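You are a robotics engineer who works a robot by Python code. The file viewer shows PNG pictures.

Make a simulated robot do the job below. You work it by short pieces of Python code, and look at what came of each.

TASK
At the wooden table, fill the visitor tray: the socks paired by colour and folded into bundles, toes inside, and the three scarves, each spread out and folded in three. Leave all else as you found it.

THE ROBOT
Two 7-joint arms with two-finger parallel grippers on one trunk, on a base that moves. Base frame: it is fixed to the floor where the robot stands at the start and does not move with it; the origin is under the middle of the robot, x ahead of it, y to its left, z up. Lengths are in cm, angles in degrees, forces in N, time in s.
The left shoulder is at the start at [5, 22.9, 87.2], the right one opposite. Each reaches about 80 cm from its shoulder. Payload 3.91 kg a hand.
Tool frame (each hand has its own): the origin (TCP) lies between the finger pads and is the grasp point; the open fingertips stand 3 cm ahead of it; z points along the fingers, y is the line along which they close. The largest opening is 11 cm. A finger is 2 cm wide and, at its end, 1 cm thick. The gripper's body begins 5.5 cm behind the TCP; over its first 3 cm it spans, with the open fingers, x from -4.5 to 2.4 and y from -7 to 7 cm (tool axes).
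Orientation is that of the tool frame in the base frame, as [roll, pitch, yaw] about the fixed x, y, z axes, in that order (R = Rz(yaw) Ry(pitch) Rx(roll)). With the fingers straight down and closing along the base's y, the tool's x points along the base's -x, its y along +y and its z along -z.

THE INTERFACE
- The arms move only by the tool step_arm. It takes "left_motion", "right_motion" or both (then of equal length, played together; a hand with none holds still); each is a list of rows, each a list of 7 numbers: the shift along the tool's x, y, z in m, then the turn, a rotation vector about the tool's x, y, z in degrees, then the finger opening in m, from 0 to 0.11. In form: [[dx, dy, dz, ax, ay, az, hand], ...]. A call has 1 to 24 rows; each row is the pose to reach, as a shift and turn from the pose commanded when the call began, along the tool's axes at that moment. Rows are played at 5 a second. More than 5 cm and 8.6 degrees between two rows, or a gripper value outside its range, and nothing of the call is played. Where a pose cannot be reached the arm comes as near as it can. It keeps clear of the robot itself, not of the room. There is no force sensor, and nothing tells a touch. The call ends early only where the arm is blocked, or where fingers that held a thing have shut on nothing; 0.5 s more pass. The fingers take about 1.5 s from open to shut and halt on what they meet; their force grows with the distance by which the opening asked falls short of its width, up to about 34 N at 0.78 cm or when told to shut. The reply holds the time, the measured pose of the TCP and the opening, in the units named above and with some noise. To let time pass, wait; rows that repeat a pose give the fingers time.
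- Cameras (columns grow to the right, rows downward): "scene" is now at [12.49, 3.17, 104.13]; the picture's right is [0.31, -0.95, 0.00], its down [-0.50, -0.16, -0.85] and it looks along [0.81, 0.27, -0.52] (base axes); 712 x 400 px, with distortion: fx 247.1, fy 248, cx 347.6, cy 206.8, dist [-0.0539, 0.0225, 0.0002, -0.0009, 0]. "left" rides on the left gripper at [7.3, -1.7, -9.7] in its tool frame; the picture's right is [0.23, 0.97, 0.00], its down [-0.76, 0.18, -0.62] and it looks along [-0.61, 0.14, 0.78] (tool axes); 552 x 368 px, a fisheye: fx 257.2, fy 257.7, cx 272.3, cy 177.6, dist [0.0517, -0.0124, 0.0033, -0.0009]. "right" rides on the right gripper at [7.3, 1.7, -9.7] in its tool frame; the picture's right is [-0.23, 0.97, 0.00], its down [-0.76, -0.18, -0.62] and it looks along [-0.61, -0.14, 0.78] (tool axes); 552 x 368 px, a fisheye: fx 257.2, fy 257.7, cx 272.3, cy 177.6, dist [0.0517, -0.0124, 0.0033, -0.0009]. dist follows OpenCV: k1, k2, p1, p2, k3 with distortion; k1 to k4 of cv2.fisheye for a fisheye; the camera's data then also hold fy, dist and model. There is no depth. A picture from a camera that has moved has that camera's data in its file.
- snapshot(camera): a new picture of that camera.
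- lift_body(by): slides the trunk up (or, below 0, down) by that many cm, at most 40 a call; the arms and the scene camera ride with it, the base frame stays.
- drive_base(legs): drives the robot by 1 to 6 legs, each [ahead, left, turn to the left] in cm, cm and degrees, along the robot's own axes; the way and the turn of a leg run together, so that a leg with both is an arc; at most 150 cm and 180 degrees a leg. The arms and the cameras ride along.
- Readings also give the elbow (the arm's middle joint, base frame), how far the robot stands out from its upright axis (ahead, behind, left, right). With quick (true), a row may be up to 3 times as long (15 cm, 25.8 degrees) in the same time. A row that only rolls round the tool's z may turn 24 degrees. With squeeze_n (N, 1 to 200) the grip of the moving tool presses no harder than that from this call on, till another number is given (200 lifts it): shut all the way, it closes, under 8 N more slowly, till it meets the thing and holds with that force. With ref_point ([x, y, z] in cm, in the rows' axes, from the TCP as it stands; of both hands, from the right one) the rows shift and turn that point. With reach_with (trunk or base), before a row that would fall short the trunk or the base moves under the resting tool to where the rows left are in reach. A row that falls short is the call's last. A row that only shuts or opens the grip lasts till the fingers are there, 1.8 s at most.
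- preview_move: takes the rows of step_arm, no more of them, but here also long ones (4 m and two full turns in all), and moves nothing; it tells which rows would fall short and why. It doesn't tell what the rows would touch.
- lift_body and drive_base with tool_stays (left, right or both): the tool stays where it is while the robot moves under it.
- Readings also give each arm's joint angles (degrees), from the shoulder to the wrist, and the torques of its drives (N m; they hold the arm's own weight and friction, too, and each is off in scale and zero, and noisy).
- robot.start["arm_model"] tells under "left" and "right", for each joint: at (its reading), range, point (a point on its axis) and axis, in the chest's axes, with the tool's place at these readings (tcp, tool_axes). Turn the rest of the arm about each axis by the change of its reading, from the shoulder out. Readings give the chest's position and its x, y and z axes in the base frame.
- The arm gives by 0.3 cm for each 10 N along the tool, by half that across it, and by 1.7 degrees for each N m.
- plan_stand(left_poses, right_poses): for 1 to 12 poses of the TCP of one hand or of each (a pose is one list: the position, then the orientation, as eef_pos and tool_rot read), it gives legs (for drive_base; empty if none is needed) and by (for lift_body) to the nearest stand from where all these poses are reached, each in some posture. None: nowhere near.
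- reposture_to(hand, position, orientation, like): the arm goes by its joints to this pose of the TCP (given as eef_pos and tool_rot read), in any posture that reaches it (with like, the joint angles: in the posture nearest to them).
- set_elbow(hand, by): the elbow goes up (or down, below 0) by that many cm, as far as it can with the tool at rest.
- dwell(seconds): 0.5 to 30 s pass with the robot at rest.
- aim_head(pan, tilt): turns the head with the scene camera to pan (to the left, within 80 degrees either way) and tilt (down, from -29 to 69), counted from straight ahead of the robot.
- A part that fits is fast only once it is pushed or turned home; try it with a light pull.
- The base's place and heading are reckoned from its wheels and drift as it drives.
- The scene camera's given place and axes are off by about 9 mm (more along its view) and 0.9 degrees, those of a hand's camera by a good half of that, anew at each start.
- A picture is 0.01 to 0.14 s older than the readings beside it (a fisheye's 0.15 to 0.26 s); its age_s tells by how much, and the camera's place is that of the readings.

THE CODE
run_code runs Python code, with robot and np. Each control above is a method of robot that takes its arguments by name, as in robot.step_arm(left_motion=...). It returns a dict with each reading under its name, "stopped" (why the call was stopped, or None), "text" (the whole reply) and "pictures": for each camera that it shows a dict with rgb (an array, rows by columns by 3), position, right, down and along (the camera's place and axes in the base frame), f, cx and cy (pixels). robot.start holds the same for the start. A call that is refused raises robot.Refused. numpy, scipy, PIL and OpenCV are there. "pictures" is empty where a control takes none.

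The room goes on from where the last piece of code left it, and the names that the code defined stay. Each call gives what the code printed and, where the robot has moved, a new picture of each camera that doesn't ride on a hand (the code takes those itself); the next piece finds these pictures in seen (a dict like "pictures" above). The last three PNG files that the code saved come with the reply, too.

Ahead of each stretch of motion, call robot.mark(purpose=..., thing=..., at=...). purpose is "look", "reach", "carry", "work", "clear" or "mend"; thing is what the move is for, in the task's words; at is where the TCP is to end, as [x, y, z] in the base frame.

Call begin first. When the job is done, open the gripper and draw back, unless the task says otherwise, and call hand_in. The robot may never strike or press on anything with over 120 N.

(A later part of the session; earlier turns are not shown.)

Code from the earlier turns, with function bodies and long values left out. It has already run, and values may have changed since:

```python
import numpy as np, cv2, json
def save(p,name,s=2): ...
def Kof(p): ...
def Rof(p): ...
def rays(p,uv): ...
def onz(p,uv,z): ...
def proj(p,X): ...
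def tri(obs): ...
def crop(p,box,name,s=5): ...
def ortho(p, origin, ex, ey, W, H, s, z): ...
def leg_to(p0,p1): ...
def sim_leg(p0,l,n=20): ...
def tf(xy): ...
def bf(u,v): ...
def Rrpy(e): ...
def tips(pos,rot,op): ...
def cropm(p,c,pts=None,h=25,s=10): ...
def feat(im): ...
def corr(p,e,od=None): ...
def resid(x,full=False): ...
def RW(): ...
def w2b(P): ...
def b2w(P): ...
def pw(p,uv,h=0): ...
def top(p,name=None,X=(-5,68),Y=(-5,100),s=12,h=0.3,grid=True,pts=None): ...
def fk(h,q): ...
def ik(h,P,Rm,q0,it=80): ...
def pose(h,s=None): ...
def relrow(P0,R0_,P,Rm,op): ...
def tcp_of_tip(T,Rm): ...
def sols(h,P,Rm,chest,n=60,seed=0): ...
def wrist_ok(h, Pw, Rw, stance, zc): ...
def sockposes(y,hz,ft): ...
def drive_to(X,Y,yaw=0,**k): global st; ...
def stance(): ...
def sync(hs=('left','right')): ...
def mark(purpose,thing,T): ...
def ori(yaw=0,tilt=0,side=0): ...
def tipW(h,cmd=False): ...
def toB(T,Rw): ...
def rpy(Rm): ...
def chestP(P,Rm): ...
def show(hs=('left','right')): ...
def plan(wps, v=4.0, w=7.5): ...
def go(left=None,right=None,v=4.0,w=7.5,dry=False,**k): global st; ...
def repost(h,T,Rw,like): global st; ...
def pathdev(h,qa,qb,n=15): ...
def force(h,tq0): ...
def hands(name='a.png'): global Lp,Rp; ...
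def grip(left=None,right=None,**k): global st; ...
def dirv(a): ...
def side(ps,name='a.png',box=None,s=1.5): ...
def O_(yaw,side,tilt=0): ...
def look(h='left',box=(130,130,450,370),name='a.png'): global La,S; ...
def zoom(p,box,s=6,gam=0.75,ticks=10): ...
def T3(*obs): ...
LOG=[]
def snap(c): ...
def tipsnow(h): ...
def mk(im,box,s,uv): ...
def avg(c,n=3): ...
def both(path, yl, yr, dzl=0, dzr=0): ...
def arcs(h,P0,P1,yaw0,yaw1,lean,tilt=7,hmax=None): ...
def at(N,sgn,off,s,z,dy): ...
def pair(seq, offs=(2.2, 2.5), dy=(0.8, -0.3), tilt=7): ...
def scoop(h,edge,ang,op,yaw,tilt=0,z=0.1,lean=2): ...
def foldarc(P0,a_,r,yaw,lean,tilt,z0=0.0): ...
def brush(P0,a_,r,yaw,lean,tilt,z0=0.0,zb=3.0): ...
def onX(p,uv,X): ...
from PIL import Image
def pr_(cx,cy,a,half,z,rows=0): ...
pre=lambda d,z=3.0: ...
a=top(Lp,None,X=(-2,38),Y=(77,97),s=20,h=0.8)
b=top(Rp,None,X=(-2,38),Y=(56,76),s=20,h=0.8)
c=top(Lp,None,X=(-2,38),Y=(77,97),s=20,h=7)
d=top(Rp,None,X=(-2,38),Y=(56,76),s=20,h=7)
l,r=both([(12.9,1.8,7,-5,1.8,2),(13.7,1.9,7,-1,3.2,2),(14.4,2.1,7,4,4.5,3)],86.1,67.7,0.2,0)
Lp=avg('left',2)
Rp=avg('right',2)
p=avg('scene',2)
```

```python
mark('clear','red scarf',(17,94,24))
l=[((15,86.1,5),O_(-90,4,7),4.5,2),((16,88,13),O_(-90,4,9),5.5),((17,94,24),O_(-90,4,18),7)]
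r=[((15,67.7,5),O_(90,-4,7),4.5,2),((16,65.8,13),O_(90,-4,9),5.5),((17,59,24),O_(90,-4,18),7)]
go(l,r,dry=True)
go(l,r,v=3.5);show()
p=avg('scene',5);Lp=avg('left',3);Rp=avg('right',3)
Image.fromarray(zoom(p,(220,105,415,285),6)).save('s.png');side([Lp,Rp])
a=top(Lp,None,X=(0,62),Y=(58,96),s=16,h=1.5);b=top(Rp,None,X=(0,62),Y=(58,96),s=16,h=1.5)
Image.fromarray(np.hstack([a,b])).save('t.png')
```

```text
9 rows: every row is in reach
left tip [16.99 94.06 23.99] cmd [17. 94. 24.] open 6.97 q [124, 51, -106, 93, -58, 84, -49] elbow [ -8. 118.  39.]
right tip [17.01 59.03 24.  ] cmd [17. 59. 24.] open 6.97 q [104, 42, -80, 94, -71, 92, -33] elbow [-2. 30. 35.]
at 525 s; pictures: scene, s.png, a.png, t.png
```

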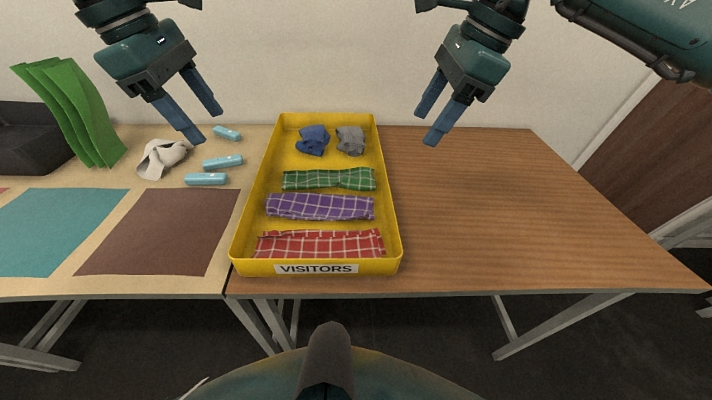

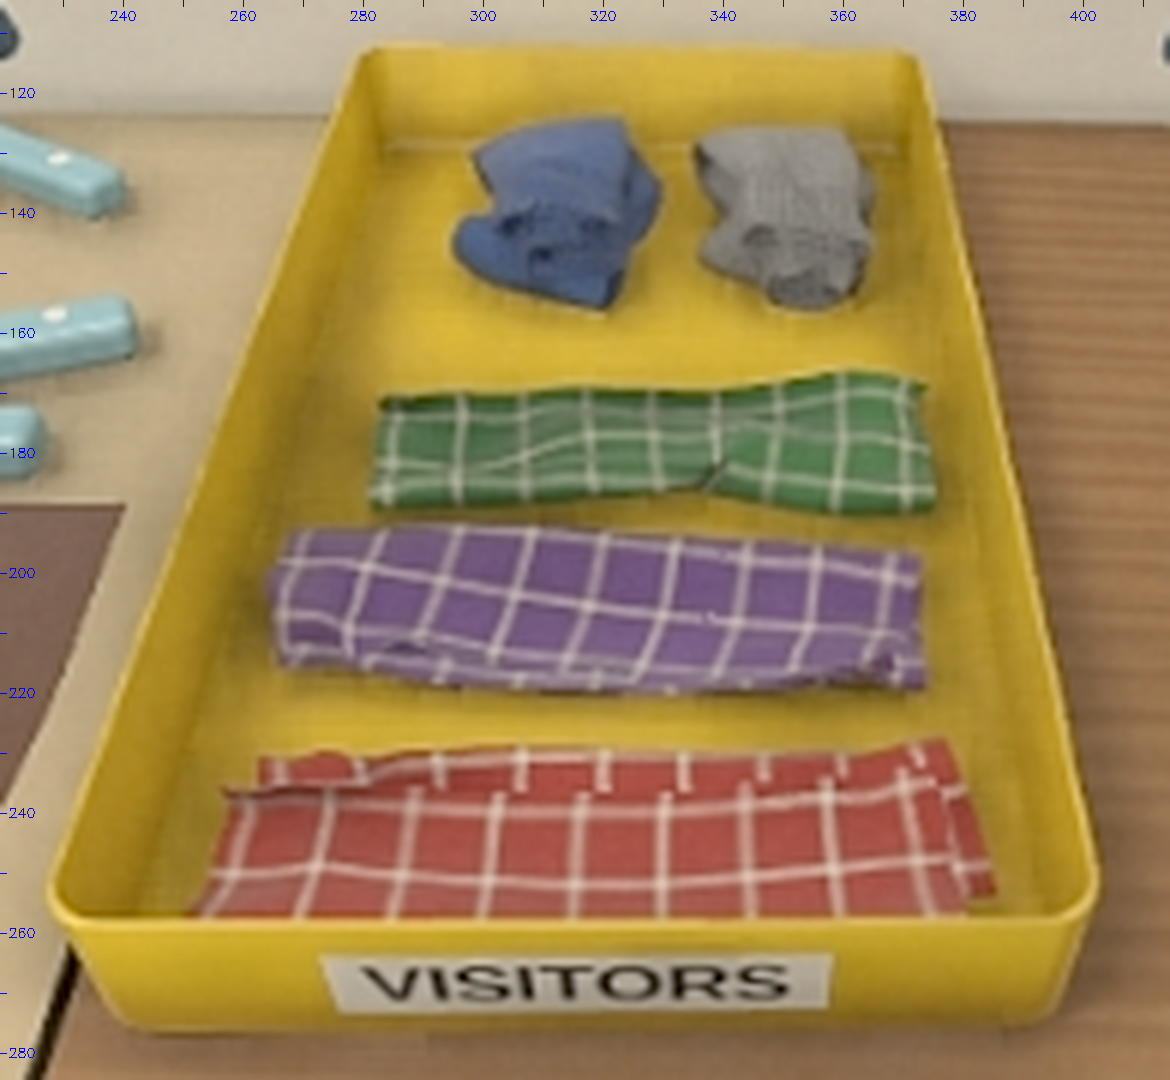

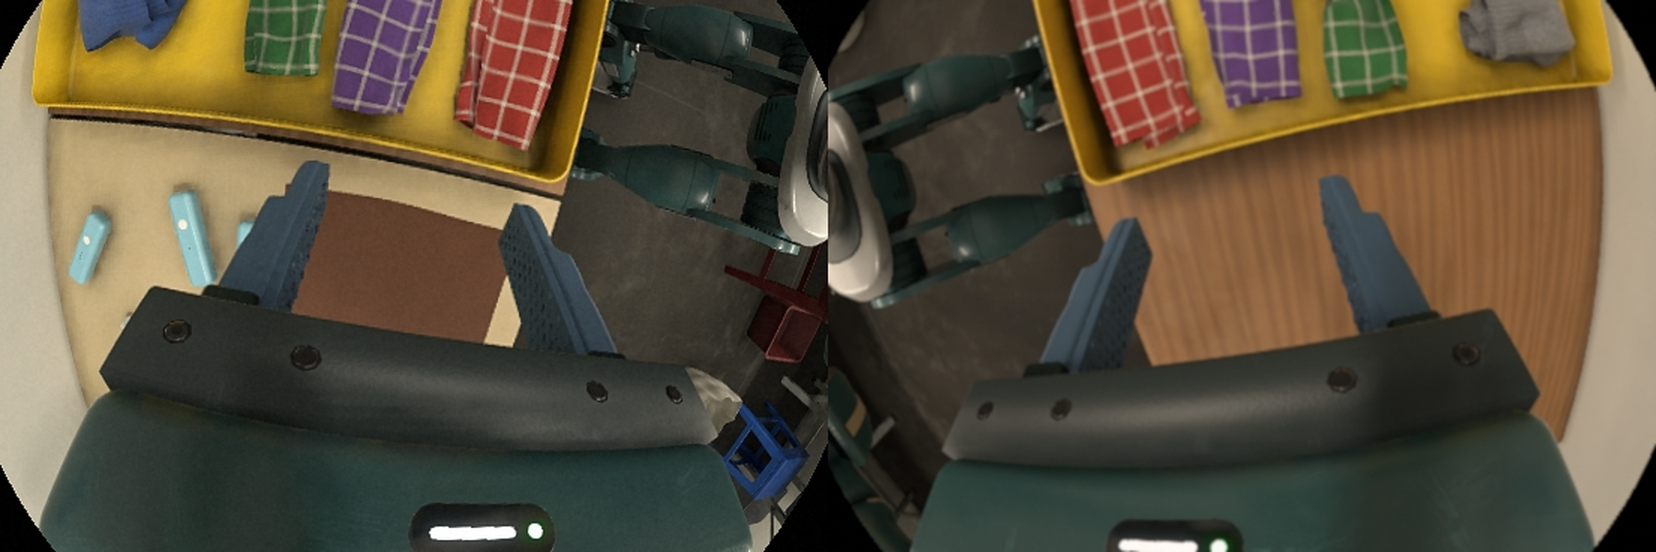

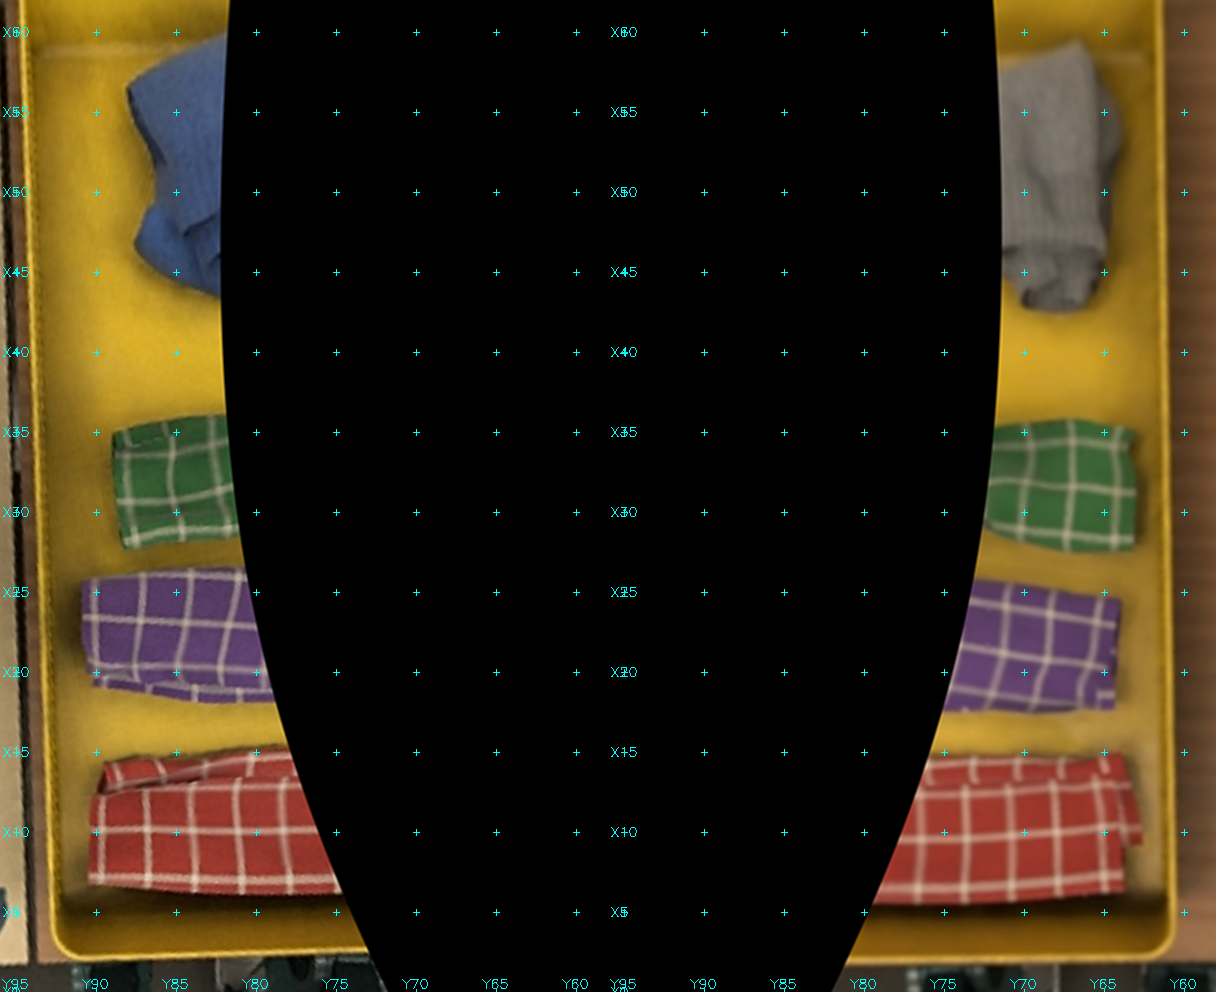

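```python
a=zoom(p,(120,125,210,195),10)
sc=[(i,q) for i,(c,q,s_) in enumerate(LOG) if c=='scene' and abs(b2w(q['position'])[1]-164)<6]
print(len(sc))
q=dict(sc[-1][1]);q['rgb']=np.mean([x[1]['rgb'].astype(float) for x in sc[-2:]],0).astype(np.uint8)
b=zoom(q,(450,130,540,200),10)
Image.fromarray(np.hstack([a,b])).save('a.png')
Image.fromarray(zoom(q,(0,50,290,240),5)).save('b.png')
r0=robot.start['pictures']['scene']['rgb'];Image.fromarray(r0).resize((1424,800),Image.LANCZOS).save('s.png')
```

```text
16
at 525 s; pictures: a.png, b.png, s.png
```

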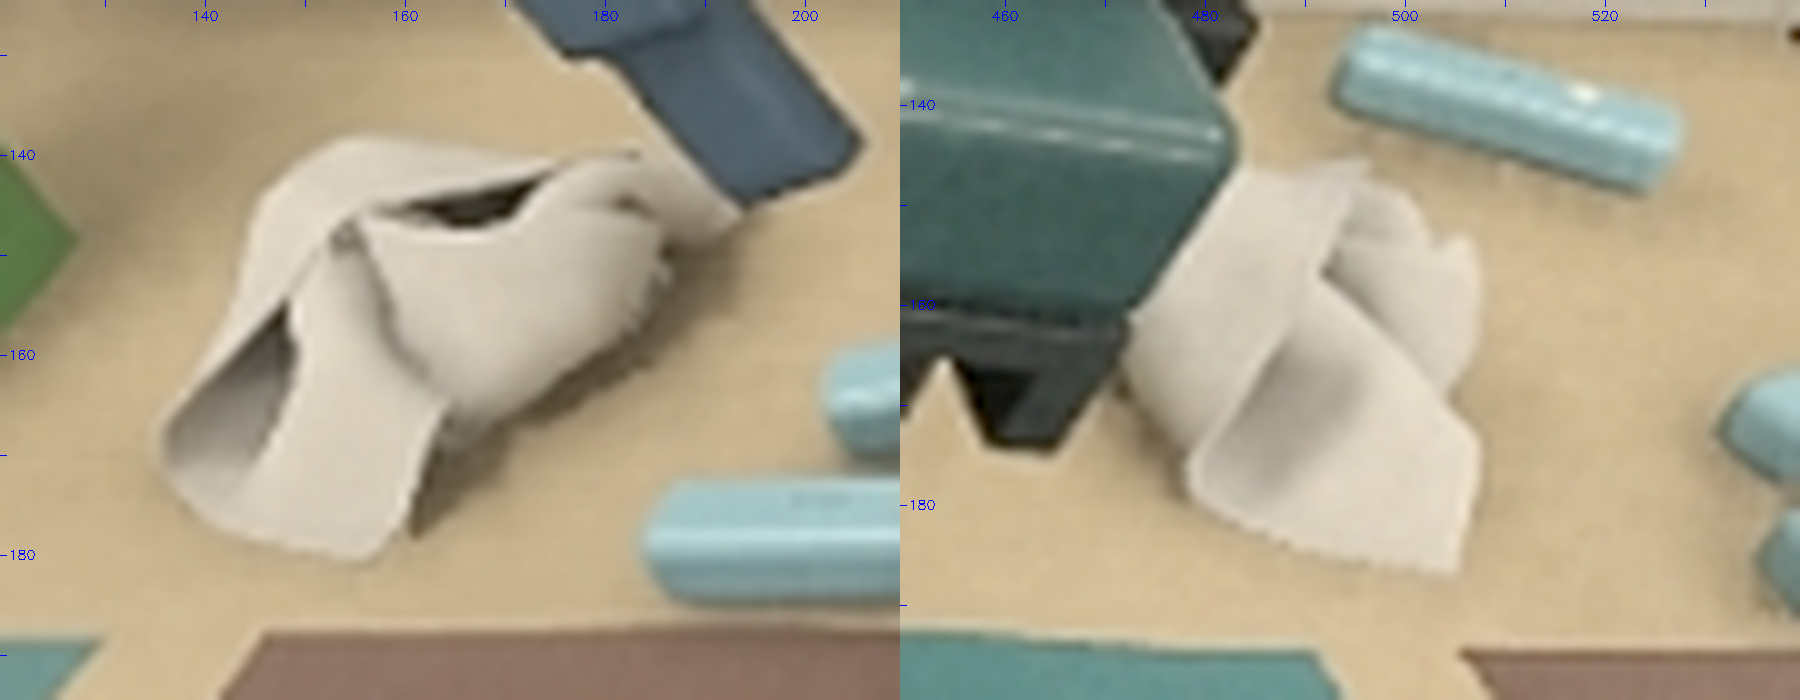

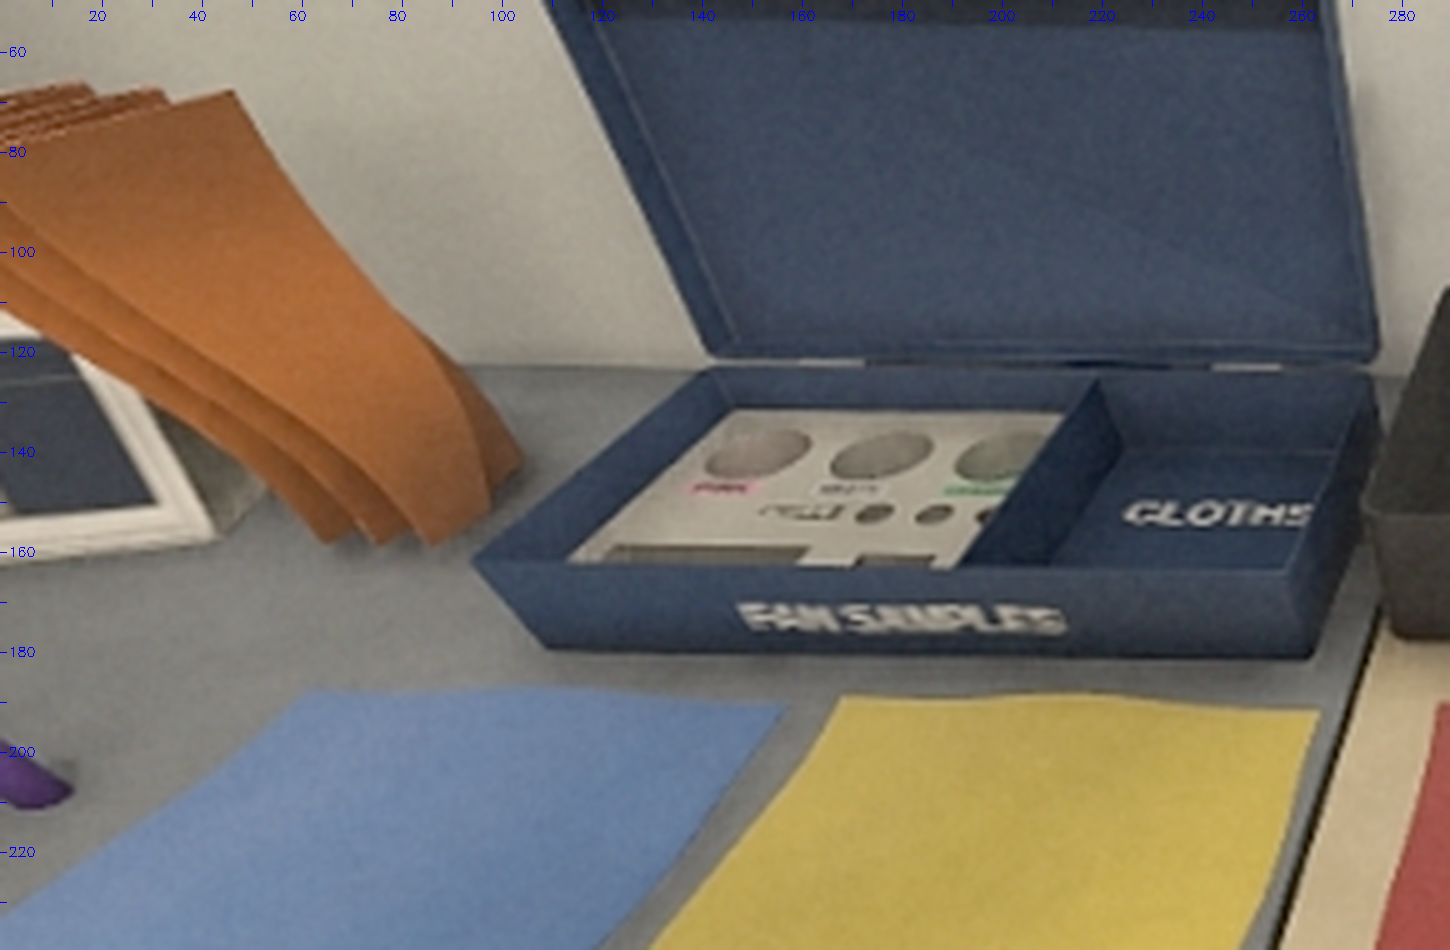

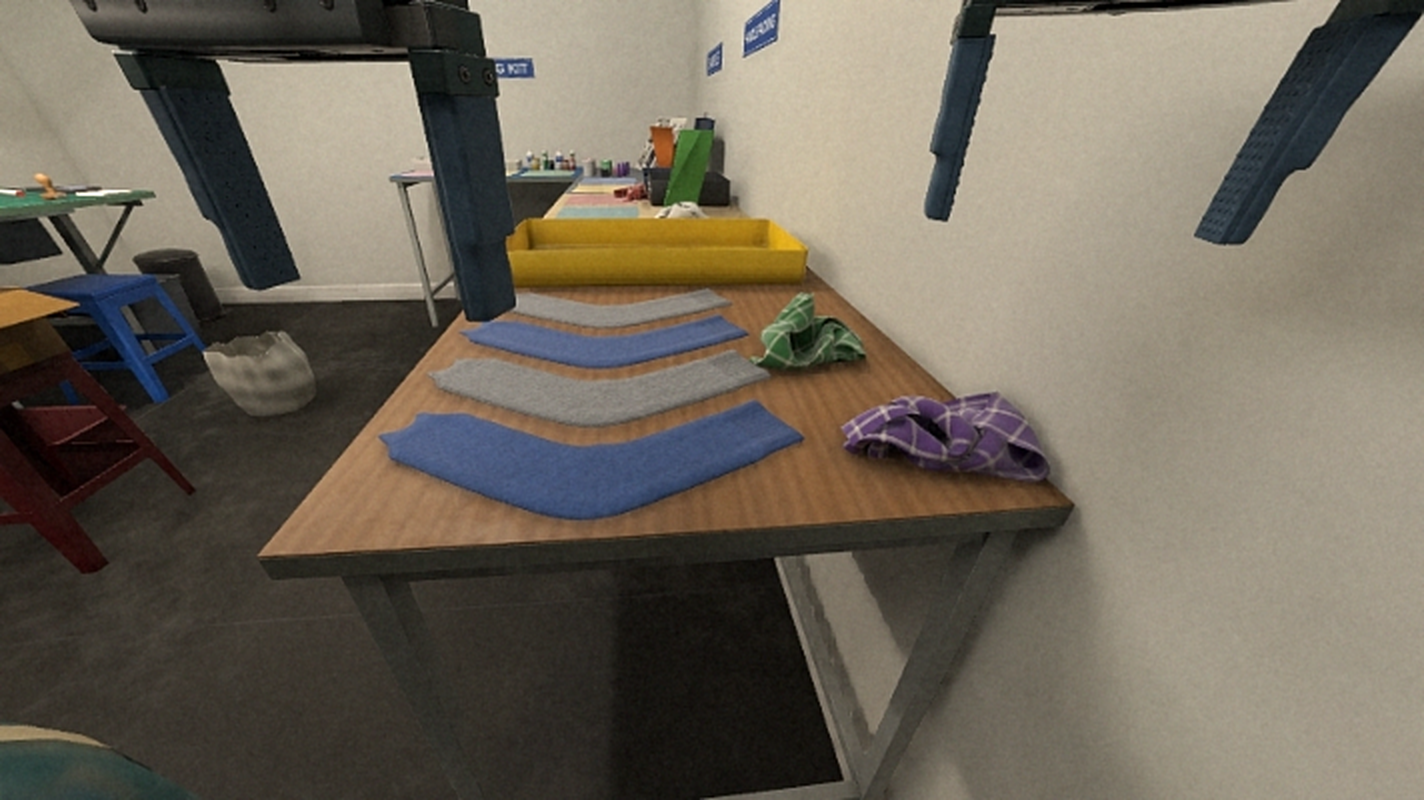

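Request:
hand_in()

```text
Handed in.
```

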